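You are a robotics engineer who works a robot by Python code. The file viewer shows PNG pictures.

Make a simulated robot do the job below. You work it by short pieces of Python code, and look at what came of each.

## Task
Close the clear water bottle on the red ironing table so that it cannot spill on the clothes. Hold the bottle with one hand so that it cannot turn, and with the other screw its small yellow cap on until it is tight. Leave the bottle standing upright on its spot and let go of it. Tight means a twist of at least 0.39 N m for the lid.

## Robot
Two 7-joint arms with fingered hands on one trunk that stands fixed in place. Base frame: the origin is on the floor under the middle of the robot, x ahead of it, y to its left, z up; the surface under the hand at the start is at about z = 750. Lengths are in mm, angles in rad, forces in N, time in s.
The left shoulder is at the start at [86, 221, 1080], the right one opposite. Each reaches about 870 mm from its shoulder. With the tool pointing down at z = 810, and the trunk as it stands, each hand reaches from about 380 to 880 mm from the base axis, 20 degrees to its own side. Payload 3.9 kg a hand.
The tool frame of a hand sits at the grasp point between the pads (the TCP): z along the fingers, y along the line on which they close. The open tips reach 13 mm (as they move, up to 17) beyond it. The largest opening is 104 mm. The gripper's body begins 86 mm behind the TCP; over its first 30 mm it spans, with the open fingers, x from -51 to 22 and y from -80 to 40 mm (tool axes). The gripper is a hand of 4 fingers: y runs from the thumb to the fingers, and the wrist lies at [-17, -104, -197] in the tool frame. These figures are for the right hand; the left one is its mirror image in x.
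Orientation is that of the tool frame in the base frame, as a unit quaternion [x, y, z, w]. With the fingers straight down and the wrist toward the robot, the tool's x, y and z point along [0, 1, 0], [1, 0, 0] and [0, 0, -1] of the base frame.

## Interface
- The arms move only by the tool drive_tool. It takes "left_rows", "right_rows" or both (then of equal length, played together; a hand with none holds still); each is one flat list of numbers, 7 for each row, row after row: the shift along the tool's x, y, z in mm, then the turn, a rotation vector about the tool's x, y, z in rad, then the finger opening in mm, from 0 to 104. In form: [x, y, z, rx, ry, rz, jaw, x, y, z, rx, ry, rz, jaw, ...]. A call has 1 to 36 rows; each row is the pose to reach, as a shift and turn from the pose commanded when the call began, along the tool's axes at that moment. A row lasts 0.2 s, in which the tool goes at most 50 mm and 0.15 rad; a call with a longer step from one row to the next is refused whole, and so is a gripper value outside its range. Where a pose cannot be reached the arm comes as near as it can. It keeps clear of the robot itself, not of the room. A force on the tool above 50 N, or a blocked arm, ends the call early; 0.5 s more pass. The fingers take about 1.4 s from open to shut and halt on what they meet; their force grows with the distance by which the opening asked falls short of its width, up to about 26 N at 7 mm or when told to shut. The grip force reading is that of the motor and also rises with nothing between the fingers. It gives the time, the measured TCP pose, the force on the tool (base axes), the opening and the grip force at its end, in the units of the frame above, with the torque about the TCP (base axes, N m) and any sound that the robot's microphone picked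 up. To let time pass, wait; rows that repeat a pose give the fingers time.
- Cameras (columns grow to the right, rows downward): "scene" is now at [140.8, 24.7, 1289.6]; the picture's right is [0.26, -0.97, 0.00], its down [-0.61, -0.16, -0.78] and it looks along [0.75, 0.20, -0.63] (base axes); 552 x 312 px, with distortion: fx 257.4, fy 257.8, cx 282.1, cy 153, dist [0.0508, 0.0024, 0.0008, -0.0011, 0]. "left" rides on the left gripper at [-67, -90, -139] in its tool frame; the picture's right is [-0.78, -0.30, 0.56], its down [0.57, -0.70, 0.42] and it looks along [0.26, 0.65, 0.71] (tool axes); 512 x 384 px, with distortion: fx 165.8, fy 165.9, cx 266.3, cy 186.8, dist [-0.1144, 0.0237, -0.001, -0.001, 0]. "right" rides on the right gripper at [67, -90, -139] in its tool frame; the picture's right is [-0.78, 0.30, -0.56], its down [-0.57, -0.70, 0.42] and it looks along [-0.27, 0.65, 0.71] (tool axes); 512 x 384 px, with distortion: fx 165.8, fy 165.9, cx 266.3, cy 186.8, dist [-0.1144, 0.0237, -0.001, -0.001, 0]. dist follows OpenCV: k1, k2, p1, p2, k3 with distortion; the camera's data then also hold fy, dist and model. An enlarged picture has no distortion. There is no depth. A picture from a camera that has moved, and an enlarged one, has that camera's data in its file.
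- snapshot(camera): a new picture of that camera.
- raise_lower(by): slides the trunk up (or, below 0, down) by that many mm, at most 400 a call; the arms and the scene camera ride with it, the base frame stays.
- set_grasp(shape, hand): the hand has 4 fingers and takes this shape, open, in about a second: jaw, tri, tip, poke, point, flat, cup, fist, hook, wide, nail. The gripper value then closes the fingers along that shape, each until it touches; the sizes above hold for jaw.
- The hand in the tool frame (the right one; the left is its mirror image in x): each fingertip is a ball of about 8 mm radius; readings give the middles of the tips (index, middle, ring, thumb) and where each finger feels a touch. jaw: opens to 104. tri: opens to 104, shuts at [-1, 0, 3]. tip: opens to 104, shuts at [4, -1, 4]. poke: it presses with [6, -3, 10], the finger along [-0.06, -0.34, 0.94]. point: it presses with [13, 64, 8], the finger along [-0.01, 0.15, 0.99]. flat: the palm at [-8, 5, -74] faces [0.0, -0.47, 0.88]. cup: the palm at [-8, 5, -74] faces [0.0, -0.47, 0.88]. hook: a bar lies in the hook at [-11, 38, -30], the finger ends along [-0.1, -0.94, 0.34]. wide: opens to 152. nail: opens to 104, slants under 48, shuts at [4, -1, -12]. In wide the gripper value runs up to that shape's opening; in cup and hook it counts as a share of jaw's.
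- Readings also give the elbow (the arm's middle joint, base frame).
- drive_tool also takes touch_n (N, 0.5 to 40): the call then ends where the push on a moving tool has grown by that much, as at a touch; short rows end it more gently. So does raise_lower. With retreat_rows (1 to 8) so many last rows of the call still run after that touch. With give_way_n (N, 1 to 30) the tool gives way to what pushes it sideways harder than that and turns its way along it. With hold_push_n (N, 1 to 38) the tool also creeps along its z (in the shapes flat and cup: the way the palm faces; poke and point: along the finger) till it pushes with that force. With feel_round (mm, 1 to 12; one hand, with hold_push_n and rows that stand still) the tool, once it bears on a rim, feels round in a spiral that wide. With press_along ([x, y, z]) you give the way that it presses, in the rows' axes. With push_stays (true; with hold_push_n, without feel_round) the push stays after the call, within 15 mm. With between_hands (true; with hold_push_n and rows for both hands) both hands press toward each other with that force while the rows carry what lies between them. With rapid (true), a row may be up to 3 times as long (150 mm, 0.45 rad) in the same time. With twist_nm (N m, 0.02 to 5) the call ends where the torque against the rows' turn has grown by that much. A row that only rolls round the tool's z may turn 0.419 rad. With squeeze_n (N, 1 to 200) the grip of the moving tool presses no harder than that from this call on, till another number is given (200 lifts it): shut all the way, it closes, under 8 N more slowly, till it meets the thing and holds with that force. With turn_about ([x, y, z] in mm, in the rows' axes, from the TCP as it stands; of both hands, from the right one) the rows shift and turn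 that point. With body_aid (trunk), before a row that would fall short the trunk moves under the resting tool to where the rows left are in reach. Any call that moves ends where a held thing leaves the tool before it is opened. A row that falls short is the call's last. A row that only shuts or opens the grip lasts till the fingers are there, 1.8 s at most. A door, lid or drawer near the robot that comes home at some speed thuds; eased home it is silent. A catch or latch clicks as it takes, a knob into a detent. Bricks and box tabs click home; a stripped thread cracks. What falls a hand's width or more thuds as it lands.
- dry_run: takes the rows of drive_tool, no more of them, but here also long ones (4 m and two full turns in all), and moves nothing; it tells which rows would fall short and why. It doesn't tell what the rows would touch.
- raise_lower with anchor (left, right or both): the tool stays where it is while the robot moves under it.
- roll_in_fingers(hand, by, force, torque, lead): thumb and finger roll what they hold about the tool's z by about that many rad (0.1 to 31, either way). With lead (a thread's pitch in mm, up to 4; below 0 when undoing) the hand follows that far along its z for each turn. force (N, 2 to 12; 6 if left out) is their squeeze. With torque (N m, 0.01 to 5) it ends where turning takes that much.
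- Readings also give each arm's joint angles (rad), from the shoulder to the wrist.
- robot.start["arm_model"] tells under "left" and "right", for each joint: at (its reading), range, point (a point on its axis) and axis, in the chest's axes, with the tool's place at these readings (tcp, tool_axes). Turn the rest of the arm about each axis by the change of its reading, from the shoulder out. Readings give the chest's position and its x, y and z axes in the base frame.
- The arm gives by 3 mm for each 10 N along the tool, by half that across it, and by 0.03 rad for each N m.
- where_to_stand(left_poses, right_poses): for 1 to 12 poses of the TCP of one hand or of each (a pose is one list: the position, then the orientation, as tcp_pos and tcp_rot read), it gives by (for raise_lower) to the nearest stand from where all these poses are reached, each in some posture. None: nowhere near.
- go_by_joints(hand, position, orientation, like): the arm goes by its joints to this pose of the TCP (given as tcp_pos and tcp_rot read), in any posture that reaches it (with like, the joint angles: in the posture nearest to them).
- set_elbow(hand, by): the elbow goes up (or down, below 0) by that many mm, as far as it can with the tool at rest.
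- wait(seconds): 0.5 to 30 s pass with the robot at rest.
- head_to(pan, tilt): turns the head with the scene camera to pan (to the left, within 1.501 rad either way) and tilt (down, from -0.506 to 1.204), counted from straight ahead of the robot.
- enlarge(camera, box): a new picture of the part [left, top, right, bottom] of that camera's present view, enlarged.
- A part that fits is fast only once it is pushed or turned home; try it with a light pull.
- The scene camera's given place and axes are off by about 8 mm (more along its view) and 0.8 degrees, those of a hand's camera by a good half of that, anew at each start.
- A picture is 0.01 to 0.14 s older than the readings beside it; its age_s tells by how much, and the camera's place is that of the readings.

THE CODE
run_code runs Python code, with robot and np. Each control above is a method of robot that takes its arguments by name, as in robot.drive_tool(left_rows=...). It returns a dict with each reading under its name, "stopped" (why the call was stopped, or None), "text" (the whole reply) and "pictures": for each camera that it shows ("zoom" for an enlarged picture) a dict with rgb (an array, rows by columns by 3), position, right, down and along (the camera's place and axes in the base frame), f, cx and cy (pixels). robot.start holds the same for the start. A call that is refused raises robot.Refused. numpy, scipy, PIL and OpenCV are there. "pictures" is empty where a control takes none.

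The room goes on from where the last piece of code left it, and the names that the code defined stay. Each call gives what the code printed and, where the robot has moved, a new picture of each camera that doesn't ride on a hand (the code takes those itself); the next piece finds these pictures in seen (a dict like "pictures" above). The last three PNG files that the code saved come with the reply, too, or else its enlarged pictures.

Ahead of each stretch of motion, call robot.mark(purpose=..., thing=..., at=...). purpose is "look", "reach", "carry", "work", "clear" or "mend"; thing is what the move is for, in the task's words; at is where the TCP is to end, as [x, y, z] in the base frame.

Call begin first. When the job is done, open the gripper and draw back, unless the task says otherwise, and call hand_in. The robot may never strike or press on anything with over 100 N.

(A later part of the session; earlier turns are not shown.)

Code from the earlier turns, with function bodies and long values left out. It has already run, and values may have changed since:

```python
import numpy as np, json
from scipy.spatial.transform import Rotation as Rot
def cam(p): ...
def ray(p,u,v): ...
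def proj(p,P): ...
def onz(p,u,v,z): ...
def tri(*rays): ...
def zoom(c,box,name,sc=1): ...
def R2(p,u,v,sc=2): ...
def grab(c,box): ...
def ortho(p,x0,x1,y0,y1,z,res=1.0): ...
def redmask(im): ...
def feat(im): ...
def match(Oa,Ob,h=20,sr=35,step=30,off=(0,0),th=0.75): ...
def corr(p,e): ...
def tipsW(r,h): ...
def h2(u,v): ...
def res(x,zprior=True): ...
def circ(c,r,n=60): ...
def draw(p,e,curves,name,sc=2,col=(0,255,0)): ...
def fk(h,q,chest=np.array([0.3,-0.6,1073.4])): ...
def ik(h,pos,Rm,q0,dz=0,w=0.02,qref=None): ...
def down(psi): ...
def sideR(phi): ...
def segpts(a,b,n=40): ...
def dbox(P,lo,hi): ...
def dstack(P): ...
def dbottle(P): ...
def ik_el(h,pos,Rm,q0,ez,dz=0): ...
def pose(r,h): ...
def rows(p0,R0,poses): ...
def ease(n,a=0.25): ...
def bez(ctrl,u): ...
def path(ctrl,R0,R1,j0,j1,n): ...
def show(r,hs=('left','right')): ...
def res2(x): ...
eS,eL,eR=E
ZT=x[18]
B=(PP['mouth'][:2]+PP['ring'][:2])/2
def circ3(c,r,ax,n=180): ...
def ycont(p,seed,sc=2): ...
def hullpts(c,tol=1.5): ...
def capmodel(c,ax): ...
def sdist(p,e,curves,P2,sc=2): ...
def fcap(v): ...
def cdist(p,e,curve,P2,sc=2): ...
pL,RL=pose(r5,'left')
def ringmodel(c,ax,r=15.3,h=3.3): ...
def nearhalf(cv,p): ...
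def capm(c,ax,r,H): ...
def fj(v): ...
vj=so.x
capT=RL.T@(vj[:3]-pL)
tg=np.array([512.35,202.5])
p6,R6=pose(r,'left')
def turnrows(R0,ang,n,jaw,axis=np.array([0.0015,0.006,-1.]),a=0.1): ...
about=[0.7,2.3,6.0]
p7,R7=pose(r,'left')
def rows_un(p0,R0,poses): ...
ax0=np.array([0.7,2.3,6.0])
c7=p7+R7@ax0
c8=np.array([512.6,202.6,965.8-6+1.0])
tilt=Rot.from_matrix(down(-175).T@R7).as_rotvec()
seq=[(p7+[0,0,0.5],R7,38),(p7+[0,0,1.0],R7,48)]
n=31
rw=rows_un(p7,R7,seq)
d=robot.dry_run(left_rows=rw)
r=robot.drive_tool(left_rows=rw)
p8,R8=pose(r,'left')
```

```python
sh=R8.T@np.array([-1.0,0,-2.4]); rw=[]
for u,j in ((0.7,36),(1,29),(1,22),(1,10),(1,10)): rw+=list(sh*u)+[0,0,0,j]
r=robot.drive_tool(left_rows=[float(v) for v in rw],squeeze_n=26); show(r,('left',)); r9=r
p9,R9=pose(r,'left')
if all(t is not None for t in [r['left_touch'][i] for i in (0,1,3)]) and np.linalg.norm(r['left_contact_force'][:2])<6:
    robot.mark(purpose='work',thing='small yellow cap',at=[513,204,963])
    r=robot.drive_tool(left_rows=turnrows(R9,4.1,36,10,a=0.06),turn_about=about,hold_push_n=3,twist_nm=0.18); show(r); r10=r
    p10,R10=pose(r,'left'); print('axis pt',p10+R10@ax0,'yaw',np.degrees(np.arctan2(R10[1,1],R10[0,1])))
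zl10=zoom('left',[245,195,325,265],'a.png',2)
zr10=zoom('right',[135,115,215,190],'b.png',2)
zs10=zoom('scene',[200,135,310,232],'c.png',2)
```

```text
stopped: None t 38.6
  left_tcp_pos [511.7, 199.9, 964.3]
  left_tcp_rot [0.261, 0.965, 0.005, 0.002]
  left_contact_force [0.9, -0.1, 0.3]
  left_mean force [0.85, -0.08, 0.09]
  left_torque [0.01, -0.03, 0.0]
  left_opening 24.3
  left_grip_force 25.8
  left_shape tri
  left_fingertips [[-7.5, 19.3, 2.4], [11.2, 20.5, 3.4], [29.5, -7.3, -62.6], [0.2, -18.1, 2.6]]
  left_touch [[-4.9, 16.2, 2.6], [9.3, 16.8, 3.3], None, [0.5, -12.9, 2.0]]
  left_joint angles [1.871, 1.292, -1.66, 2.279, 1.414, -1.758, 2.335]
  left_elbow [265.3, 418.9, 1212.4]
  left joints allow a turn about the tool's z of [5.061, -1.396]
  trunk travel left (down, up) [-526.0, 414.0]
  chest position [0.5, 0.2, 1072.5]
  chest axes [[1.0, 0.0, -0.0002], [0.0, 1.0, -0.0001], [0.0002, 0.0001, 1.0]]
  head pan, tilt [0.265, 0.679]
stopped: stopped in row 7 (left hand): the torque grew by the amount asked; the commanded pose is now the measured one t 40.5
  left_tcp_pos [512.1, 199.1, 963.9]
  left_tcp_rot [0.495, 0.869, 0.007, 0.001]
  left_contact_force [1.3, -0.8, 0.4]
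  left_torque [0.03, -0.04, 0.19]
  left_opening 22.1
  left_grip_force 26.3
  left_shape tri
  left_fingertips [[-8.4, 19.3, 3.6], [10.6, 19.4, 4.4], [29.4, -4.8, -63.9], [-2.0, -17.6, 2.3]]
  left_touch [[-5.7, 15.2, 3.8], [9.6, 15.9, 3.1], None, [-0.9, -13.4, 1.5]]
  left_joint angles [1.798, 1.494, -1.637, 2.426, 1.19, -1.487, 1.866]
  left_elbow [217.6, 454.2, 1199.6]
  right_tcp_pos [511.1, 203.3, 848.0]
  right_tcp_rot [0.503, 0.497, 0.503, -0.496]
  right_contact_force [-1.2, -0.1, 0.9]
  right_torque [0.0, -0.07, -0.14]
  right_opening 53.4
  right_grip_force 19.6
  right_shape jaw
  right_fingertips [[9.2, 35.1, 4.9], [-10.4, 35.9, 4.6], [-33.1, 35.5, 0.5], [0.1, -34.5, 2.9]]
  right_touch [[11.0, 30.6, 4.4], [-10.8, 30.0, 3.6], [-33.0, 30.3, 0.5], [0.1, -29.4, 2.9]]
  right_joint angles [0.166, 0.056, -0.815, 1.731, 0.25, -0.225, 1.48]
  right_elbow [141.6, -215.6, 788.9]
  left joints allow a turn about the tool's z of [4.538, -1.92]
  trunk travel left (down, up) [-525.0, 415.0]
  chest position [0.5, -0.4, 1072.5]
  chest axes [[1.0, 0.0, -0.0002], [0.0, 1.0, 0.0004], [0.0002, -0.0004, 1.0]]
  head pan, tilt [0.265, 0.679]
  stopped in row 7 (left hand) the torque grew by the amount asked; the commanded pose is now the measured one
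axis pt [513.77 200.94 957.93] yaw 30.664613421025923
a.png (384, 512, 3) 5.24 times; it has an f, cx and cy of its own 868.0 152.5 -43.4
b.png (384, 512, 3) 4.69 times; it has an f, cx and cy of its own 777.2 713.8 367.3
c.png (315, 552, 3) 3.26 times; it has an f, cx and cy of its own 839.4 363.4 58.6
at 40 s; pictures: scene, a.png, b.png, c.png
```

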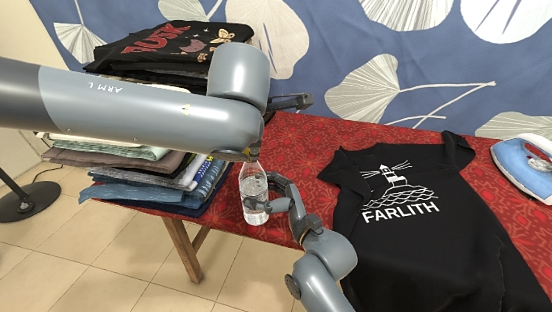

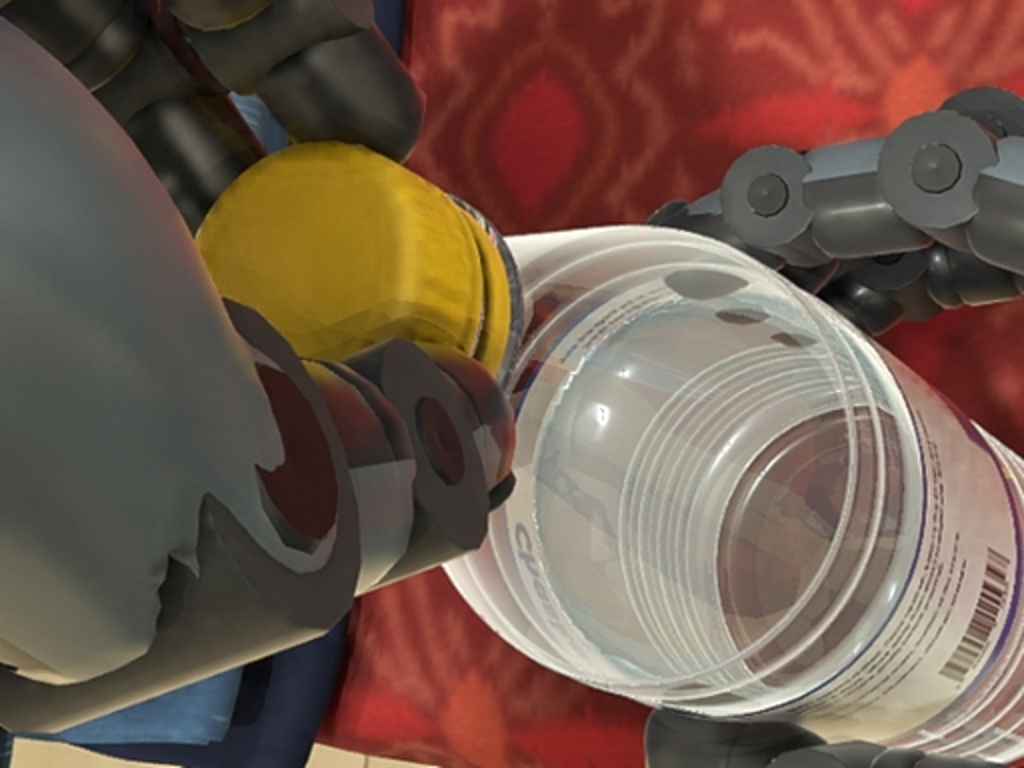

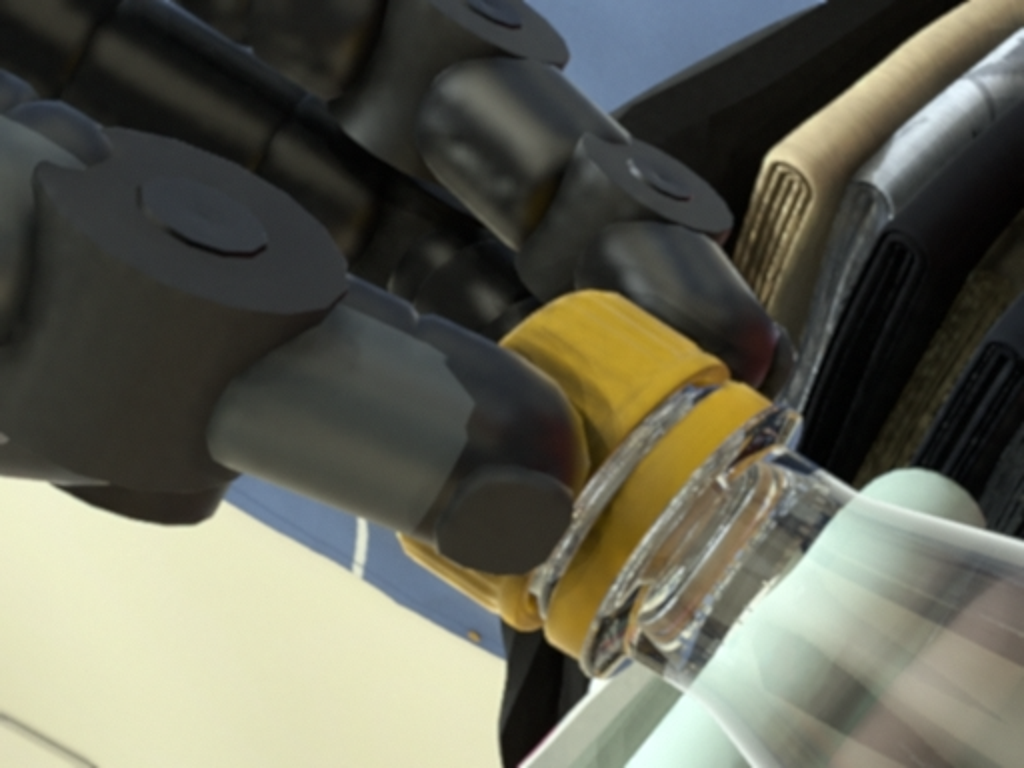

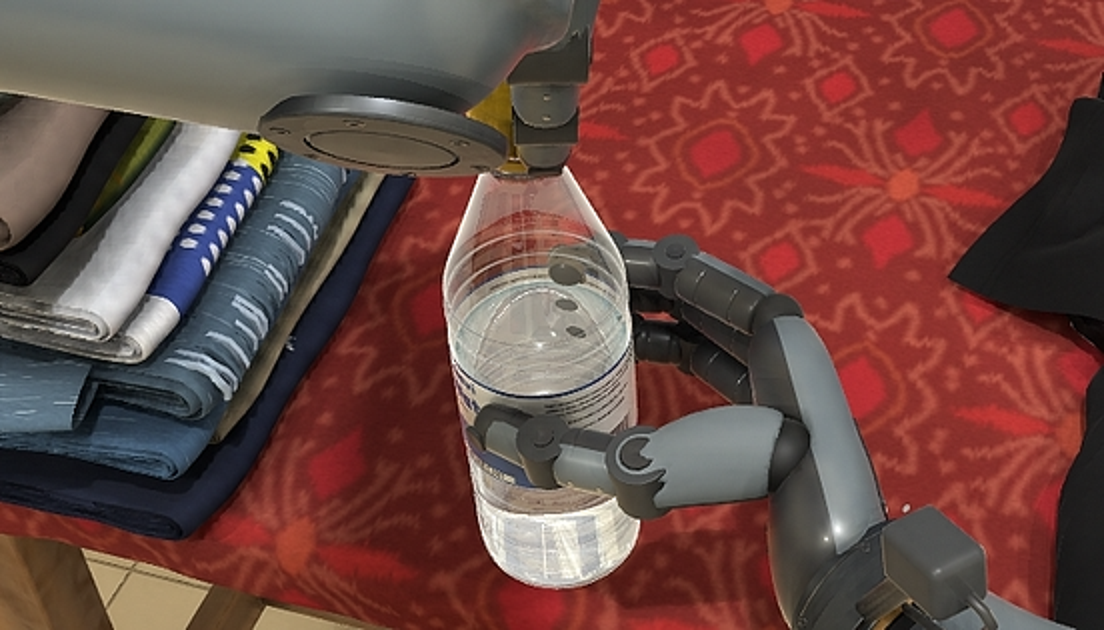

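```python
robot.mark(purpose='work',thing='small yellow cap',at=[511,200,963])
r=robot.drive_tool(left_rows=turnrows(R10,1.2,30,10,a=0.03),turn_about=[0.2,2.0,6],hold_push_n=3,twist_nm=0.33); show(r); r11=r
p11,R11=pose(r,'left'); print('axis pt',p11+R11@ax0,'yaw',np.degrees(np.arctan2(R11[1,1],R11[0,1])))
zl11=zoom('left',[245,195,325,265],'a.png',2)
zr11=zoom('right',[135,115,215,190],'b.png',2)
zs11=zoom('scene',[200,135,310,232],'c.png',2)
```

```text
stopped: stopped in row 10 (left hand): the torque grew by the amount asked; the commanded pose is now the measured one t 44.8
  left_tcp_pos [510.2, 202.0, 963.0]
  left_tcp_rot [0.635, 0.773, 0.009, 0.001]
  left_contact_force [0.8, -0.3, 1.3]
  left_torque [0.04, -0.09, 0.41]
  left_opening 23.3
  left_grip_force 25.7
  left_shape tri
  left_fingertips [[-8.7, 20.3, 4.3], [10.1, 18.9, 2.4], [29.4, -4.8, -63.9], [0.4, -19.6, 2.1]]
  left_touch [[-7.3, 14.9, 3.8], [8.7, 15.0, 2.7], None, [0.1, -13.2, 1.2]]
  left_joint angles [1.742, 1.628, -1.618, 2.471, 1.133, -1.246, 1.517]
  left_elbow [187.2, 475.2, 1189.2]
  right_tcp_pos [511.1, 202.8, 847.6]
  right_tcp_rot [0.509, 0.493, 0.509, -0.488]
  right_contact_force [-0.1, 1.0, 0.0]
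  right_torque [-0.04, 0.03, -0.37]
  right_opening 53.0
  right_grip_force 19.9
  right_shape jaw
  right_fingertips [[9.2, 35.1, 4.9], [-10.6, 35.7, 3.1], [-33.1, 34.0, -0.1], [0.1, -34.5, 2.9]]
  right_touch [[10.5, 30.0, 3.6], [-11.4, 29.9, 3.5], [-32.8, 30.0, 0.3], [0.2, -30.3, 2.3]]
  right_joint angles [0.138, 0.023, -0.803, 1.731, 0.215, -0.234, 1.47]
  right_elbow [132.7, -209.0, 787.7]
  left joints allow a turn about the tool's z of [4.189, -2.269]
  trunk travel left (down, up) [-525.0, 415.0]
  chest position [0.1, 0.3, 1072.5]
  chest axes [[1.0, 0.0, 0.0002], [0.0, 1.0, -0.0003], [-0.0002, 0.0003, 1.0]]
  head pan, tilt [0.265, 0.679]
  stopped in row 10 (left hand) the torque grew by the amount asked; the commanded pose is now the measured one
axis pt [512.4  203.21 957.04] yaw 11.191224336439836
a.png (384, 512, 3) 5.24 times; it has an f, cx and cy of its own 868.0 152.5 -43.4
b.png (384, 512, 3) 4.69 times; it has an f, cx and cy of its own 777.2 713.8 367.3
c.png (315, 552, 3) 3.26 times; it has an f, cx and cy of its own 839.4 363.4 58.6
at 45 s; pictures: scene, a.png, b.png, c.png
```

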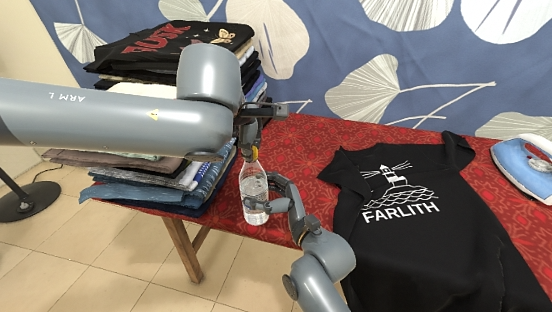

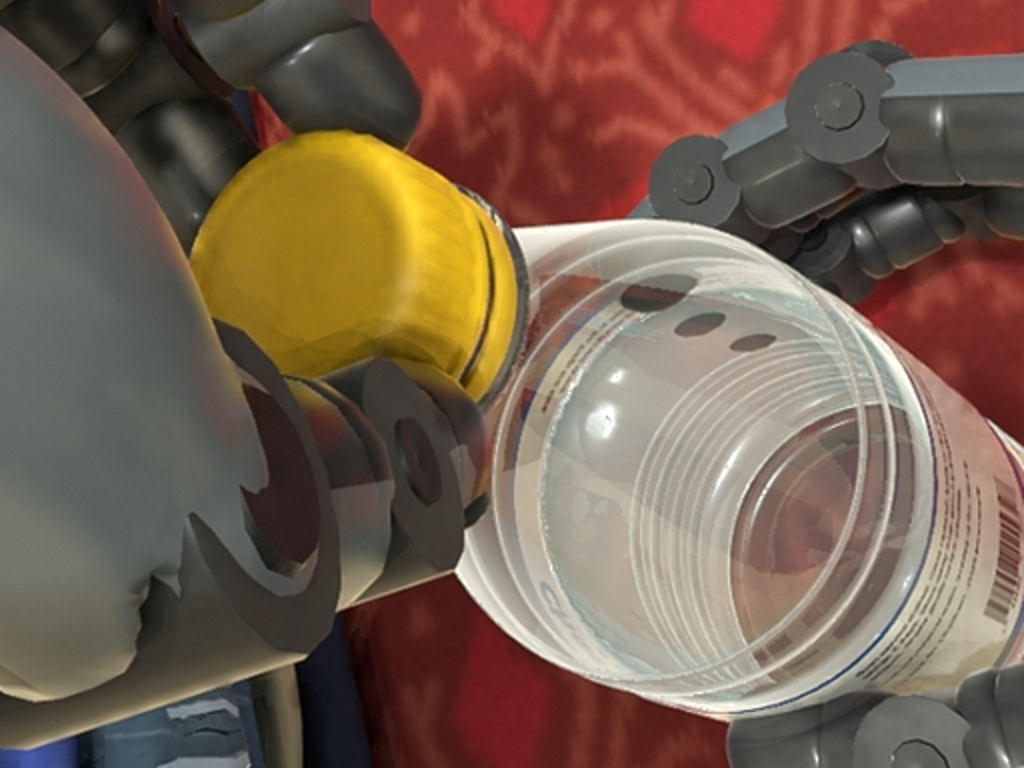

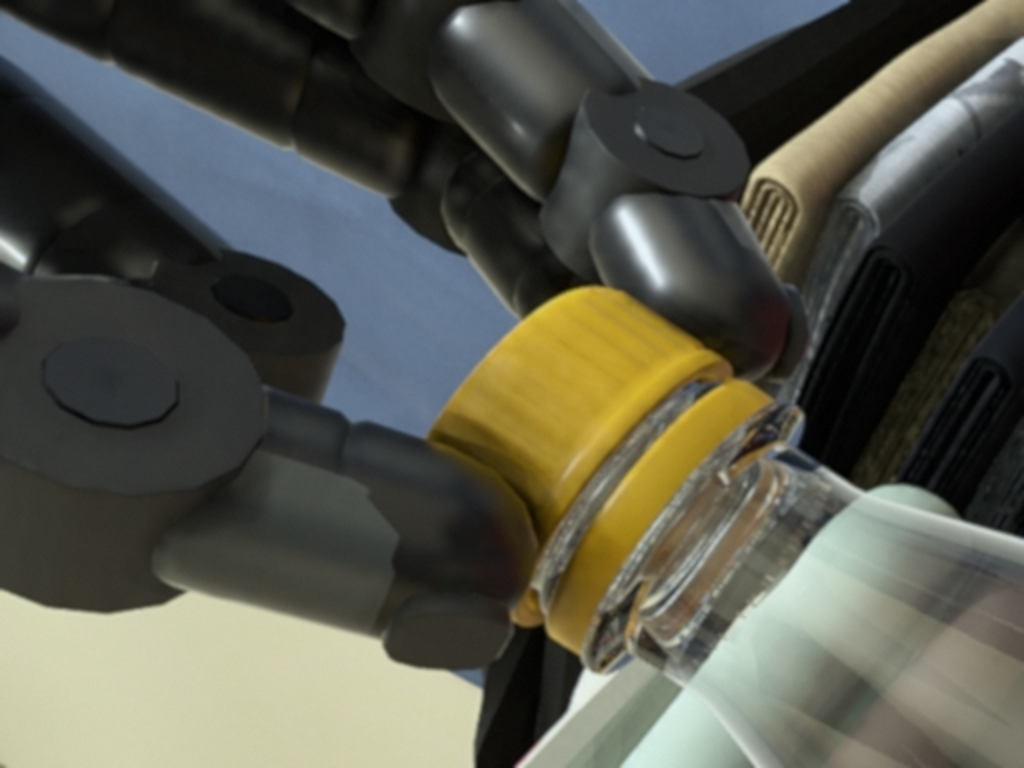

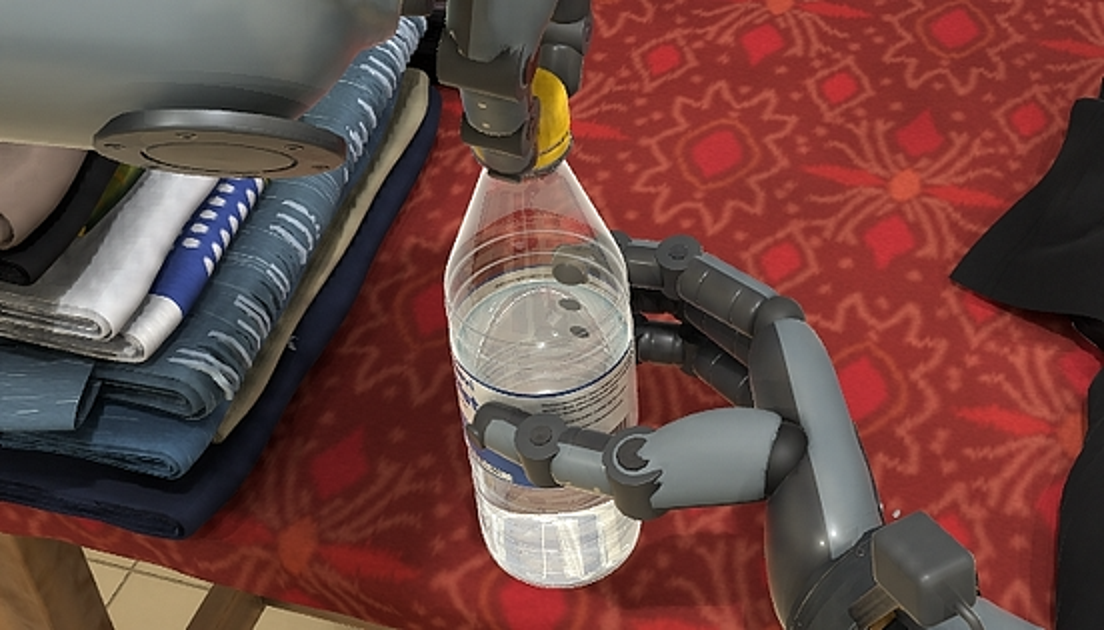

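```python
r=robot.drive_tool(left_rows=turnrows(R11,0.36,18,10,a=0.03),turn_about=[0.2,1.5,6],hold_push_n=3,twist_nm=0.17); show(r); r12=r
p12,R12=pose(r,'left'); print('axis pt',p12+R12@ax0,'yaw',np.degrees(np.arctan2(R12[1,1],R12[0,1])))
zl12=zoom('left',[245,195,325,265],'a.png',2)
zr12=zoom('right',[135,115,215,190],'b.png',2)
zs12=zoom('scene',[200,135,310,232],'c.png',2)
```

```text
stopped: stopped in row 9 (left hand): the torque grew by the amount asked; the commanded pose is now the measured one t 48.5
  left_tcp_pos [509.1, 201.9, 962.1]
  left_tcp_rot [0.686, 0.728, 0.008, 0.003]
  left_contact_force [0.4, -1.6, 1.4]
  left_torque [0.0, -0.07, 0.47]
  left_opening 23.3
  left_grip_force 26.0
  left_shape tri
  left_fingertips [[-8.7, 20.3, 4.3], [10.1, 18.9, 2.4], [29.4, -4.8, -63.9], [0.4, -19.6, 2.1]]
  left_touch [[-6.7, 16.3, 3.5], [9.5, 15.1, 2.9], None, [0.8, -13.0, 1.0]]
  left_joint angles [1.721, 1.677, -1.607, 2.475, 1.148, -1.143, 1.365]
  left_elbow [176.8, 480.2, 1188.4]
  right_tcp_pos [511.5, 202.7, 847.6]
  right_tcp_rot [0.514, 0.488, 0.513, -0.484]
  right_contact_force [-0.9, 0.7, 0.4]
  right_torque [-0.02, 0.01, -0.47]
  right_opening 52.5
  right_grip_force 19.8
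  right_shape jaw
  right_fingertips [[9.2, 35.1, 4.9], [-10.6, 35.7, 3.1], [-33.1, 34.0, -0.1], [-0.5, -35.2, 2.5]]
  right_touch [[9.7, 29.6, 3.4], [-10.4, 29.3, 4.2], [-32.9, 30.1, 1.1], [0.4, -29.6, 2.1]]
  right_joint angles [0.113, -0.002, -0.794, 1.731, 0.187, -0.241, 1.461]
  right_elbow [124.7, -202.2, 788.0]
  left joints allow a turn about the tool's z of [4.014, -1.745]
  trunk travel left (down, up) [-525.0, 415.0]
  chest position [-0.0, 0.4, 1072.5]
  chest axes [[1.0, 0.0001, 0.0003], [-0.0001, 1.0, -0.0004], [-0.0003, 0.0004, 1.0]]
  head pan, tilt [0.265, 0.679]
  stopped in row 9 (left hand) the torque grew by the amount asked; the commanded pose is now the measured one
axis pt [511.45 202.78 956.14] yaw 3.3997283088054573
a.png (384, 512, 3) 5.24 times; it has an f, cx and cy of its own 868.0 152.5 -43.4
b.png (384, 512, 3) 4.69 times; it has an f, cx and cy of its own 777.2 713.8 367.3
c.png (315, 552, 3) 3.26 times; it has an f, cx and cy of its own 839.4 363.4 58.6
at 49 s; pictures: scene, a.png, b.png, c.png
```

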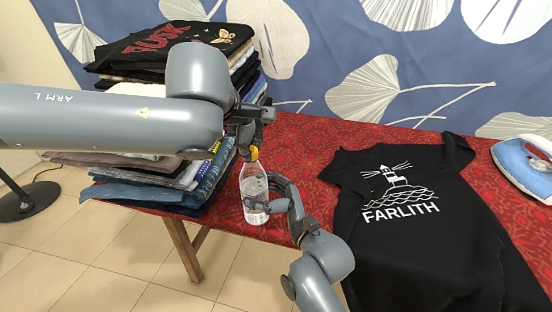

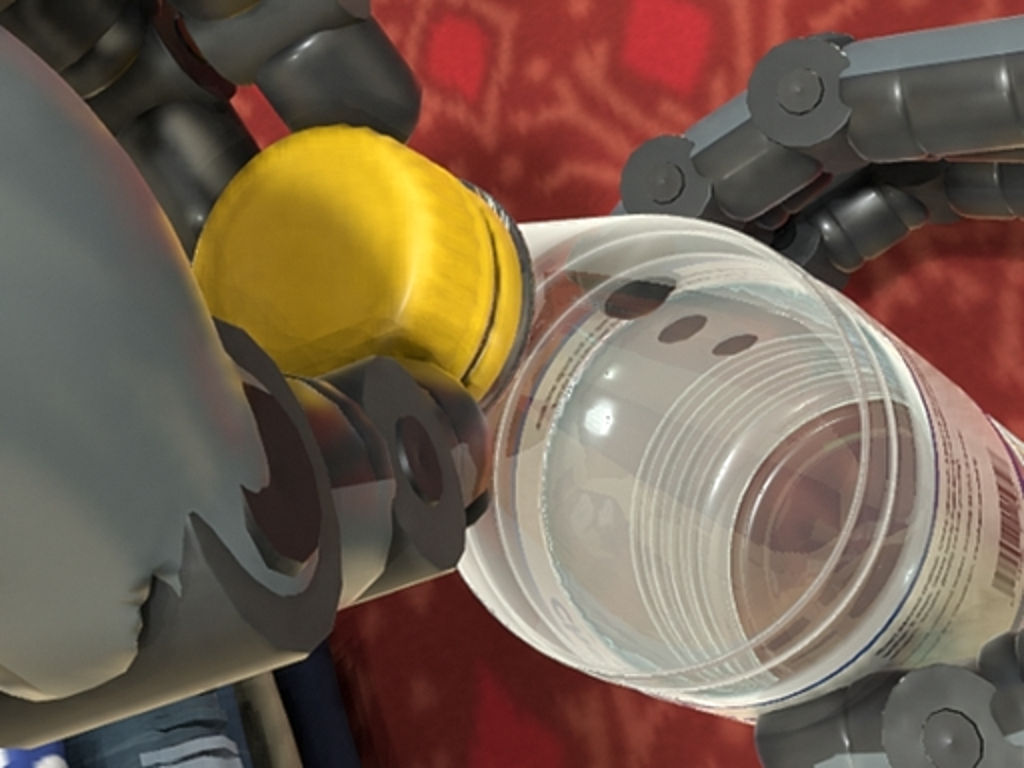

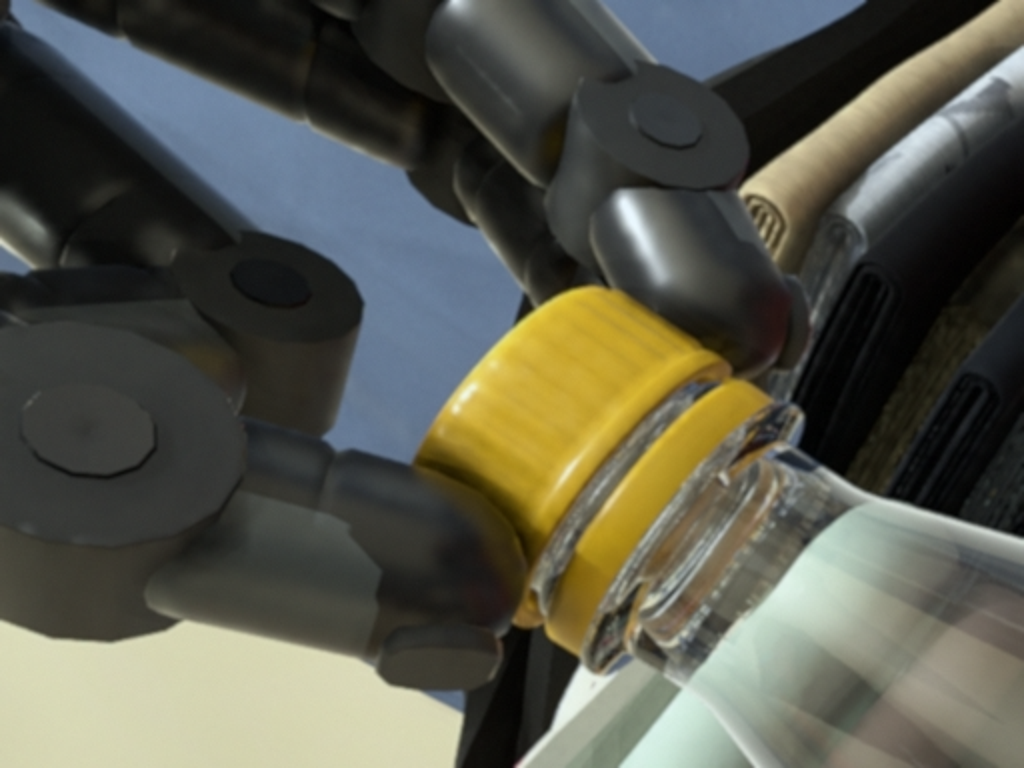

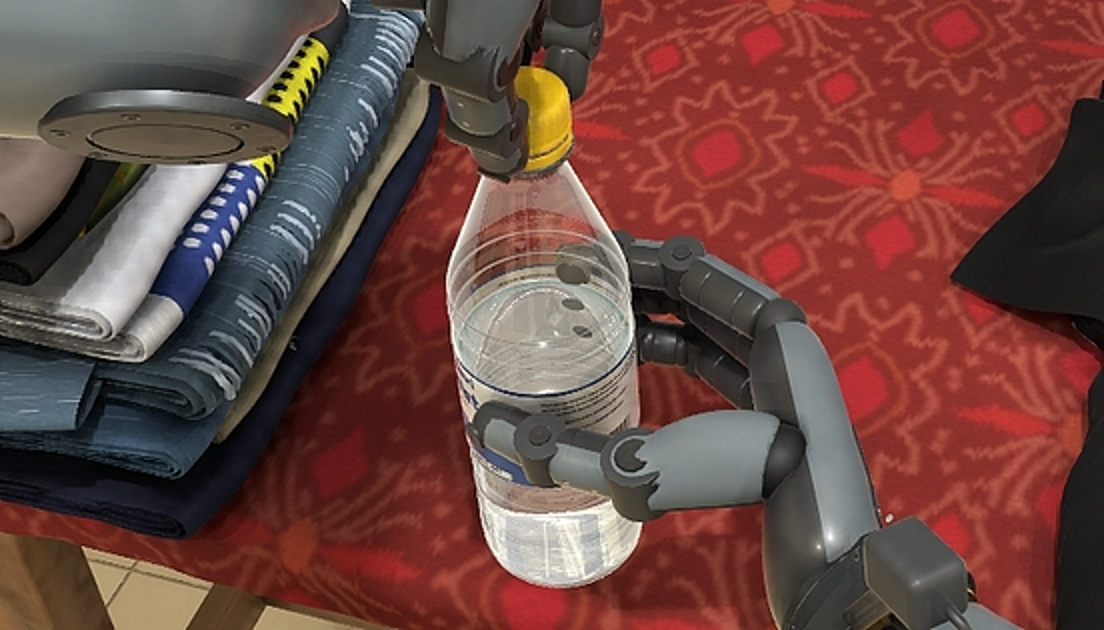

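```python
pR,RR=pose(r12,'right')
left=[(p12,R12,32),(p12,R12,44),(p12+[0,0,2],R12,54)]+path([p12+[0,0,2],p12+[0,0,80],p12+[-10,25,140]],R12,R12,56,90,9)
left+= [left[-1]]*7
right=[(pR,RR,44)]*4+[(pR,RR,j) for j in (58,68,82,96,104)]+path([pR,pR-RR[:,2]*110,pR-RR[:,2]*160+[0,0,50]],RR,RR,104,104,10)
rl,rr=rows(p12,R12,left),rows(pR,RR,right)
d=robot.dry_run(left_rows=rl,right_rows=rr); print(d['text'])
if d['text'].startswith('every row'):
    robot.mark(purpose='clear',thing='water bottle and its small yellow cap',at=[float(v) for v in left[-1][0]])
    r=robot.drive_tool(left_rows=rl,right_rows=rr); show(r); r13=r
    zs13=grab('scene',[200,135,310,232])
    draw(zs13,eS,[circ([*B,ZT+h],31.5) for h in (8,110)]+[circ([*B,952],15.2)],'a.png')
    zr13=zoom('right',[150,165,310,300],'b.png',2)
    zs14=zoom('scene',[230,135,275,172],'c.png',2)
```

```text
every row is in reach
left fingertips at the last pose, as now bent (base frame): [[521.0, 219.0, 1099.0], [519.0, 239.0, 1100.0], [494.0, 256.0, 1166.0], [482.0, 226.0, 1100.0]]
right fingertips at the last pose, as now bent (base frame): [[541.0, 45.0, 909.0], [542.0, 44.0, 888.0], [541.0, 41.0, 866.0], [470.0, 47.0, 899.0]]
stopped: None t 53.8
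  left_tcp_pos [502.8, 226.0, 1102.1]
  left_tcp_rot [0.689, 0.725, 0.007, 0.002]
  left_contact_force [0.6, 0.1, -0.1]
  left_torque [0.05, 0.02, 0.03]
  left_opening 90.9
  left_grip_force 0.1
  left_shape tri
  left_fingertips [[-12.5, 52.2, 4.4], [11.3, 52.8, 4.7], [30.0, -7.0, -53.9], [0.3, -53.4, 3.1]]
  left_joint angles [1.922, 1.74, -1.37, 2.321, 1.588, -1.358, 1.082]
  left_elbow [150.2, 476.6, 1207.6]
  right_tcp_pos [505.5, 41.5, 899.2]
  right_tcp_rot [0.51, 0.492, 0.51, -0.488]
  right_contact_force [0.3, 0.0, -0.3]
  right_torque [0.03, -0.01, 0.02]
  right_opening 96.4
  right_grip_force 0.0
  right_shape jaw
  right_fingertips [[12.1, 58.9, 3.4], [-11.1, 60.8, 4.8], [-35.1, 60.1, 0.2], [0.5, -60.8, 1.1]]
  right_joint angles [0.098, 0.576, -0.672, 2.159, 0.489, -0.248, 1.599]
  right_elbow [124.4, -365.4, 822.0]
  left joints allow a turn about the tool's z of [2.618, -2.443]
  right joints allow a turn about the tool's z of [2.269, -6.283]
  trunk travel left (down, up) [-525.0, 415.0]
  chest position [0.4, 0.1, 1072.5]
  chest axes [[1.0, 0.0, -0.0001], [0.0, 1.0, 0.0], [0.0001, 0.0, 1.0]]
  head pan, tilt [0.265, 0.679]
b.png (384, 512, 3) 2.57 times; it has an f, cx and cy of its own 426.4 362.1 58.9
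c.png (315, 552, 3) 8.51 times; it has an f, cx and cy of its own 2189.6 527.2 153.1
at 55 s; pictures: scene, a.png, b.png, c.png
```

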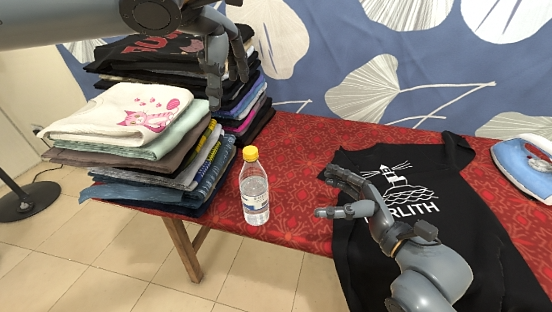

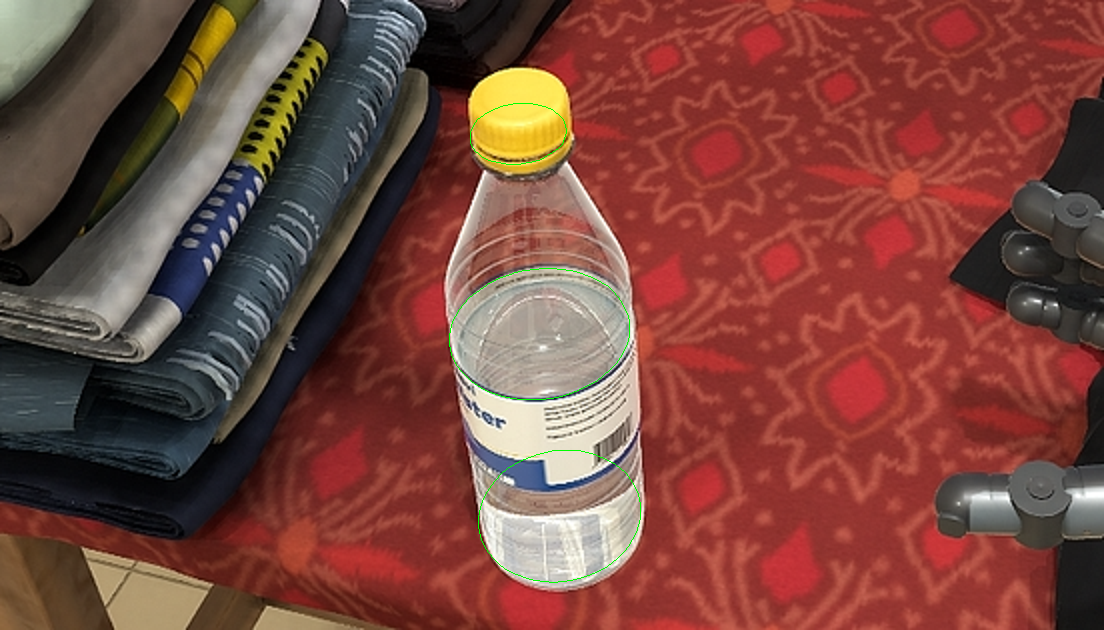

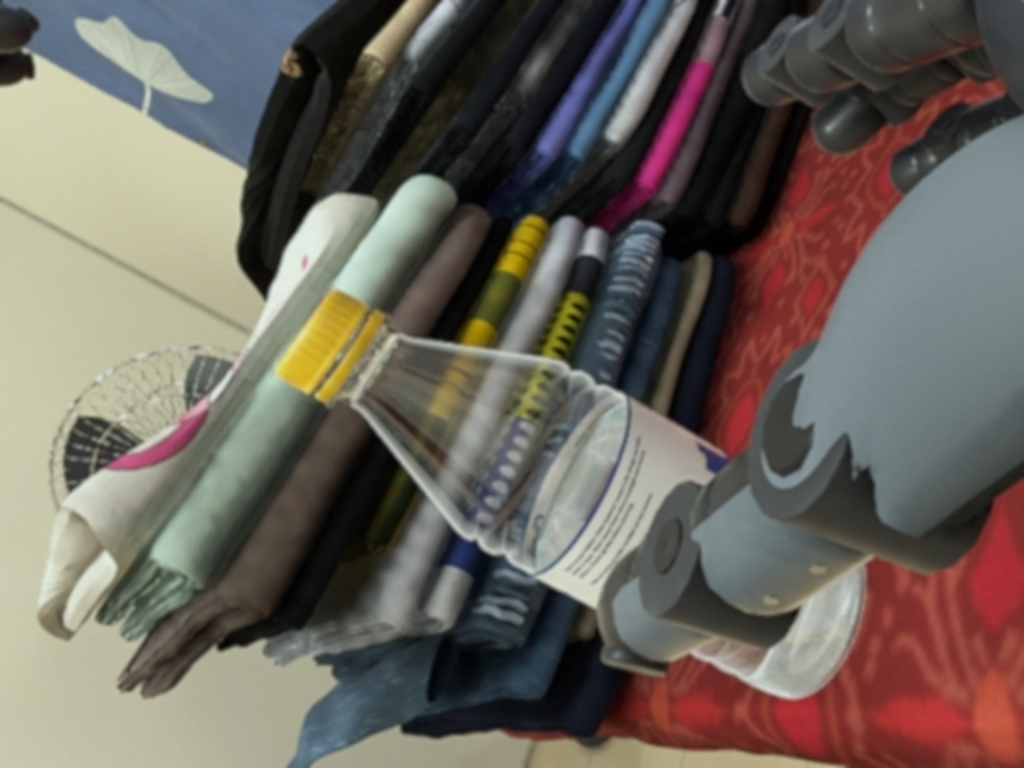

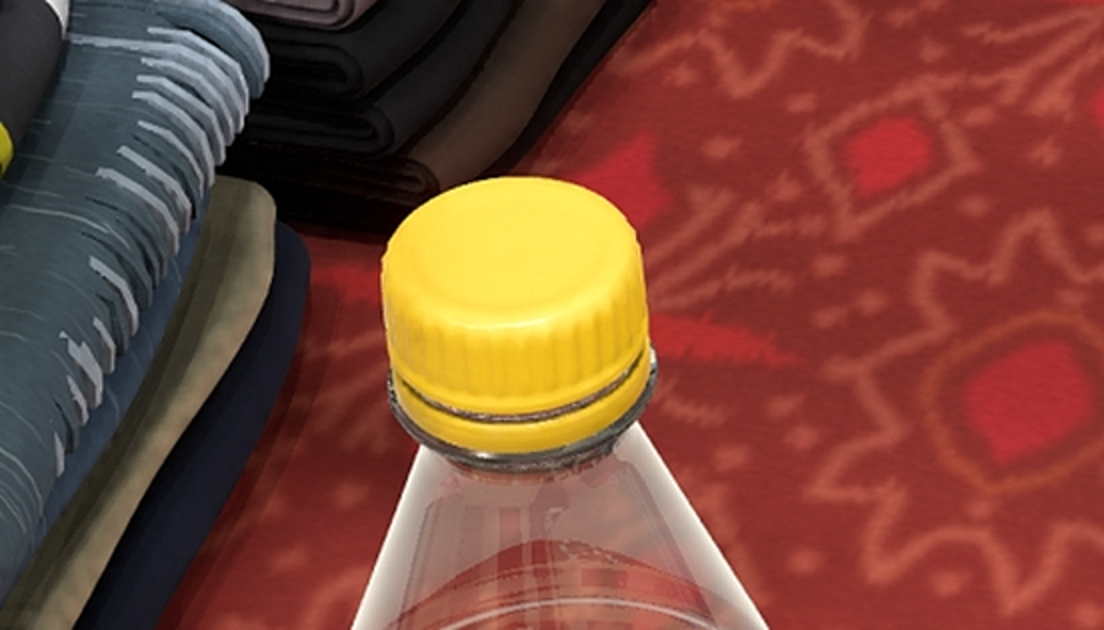

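Request:
hand_in()

```text
Handed in.
```

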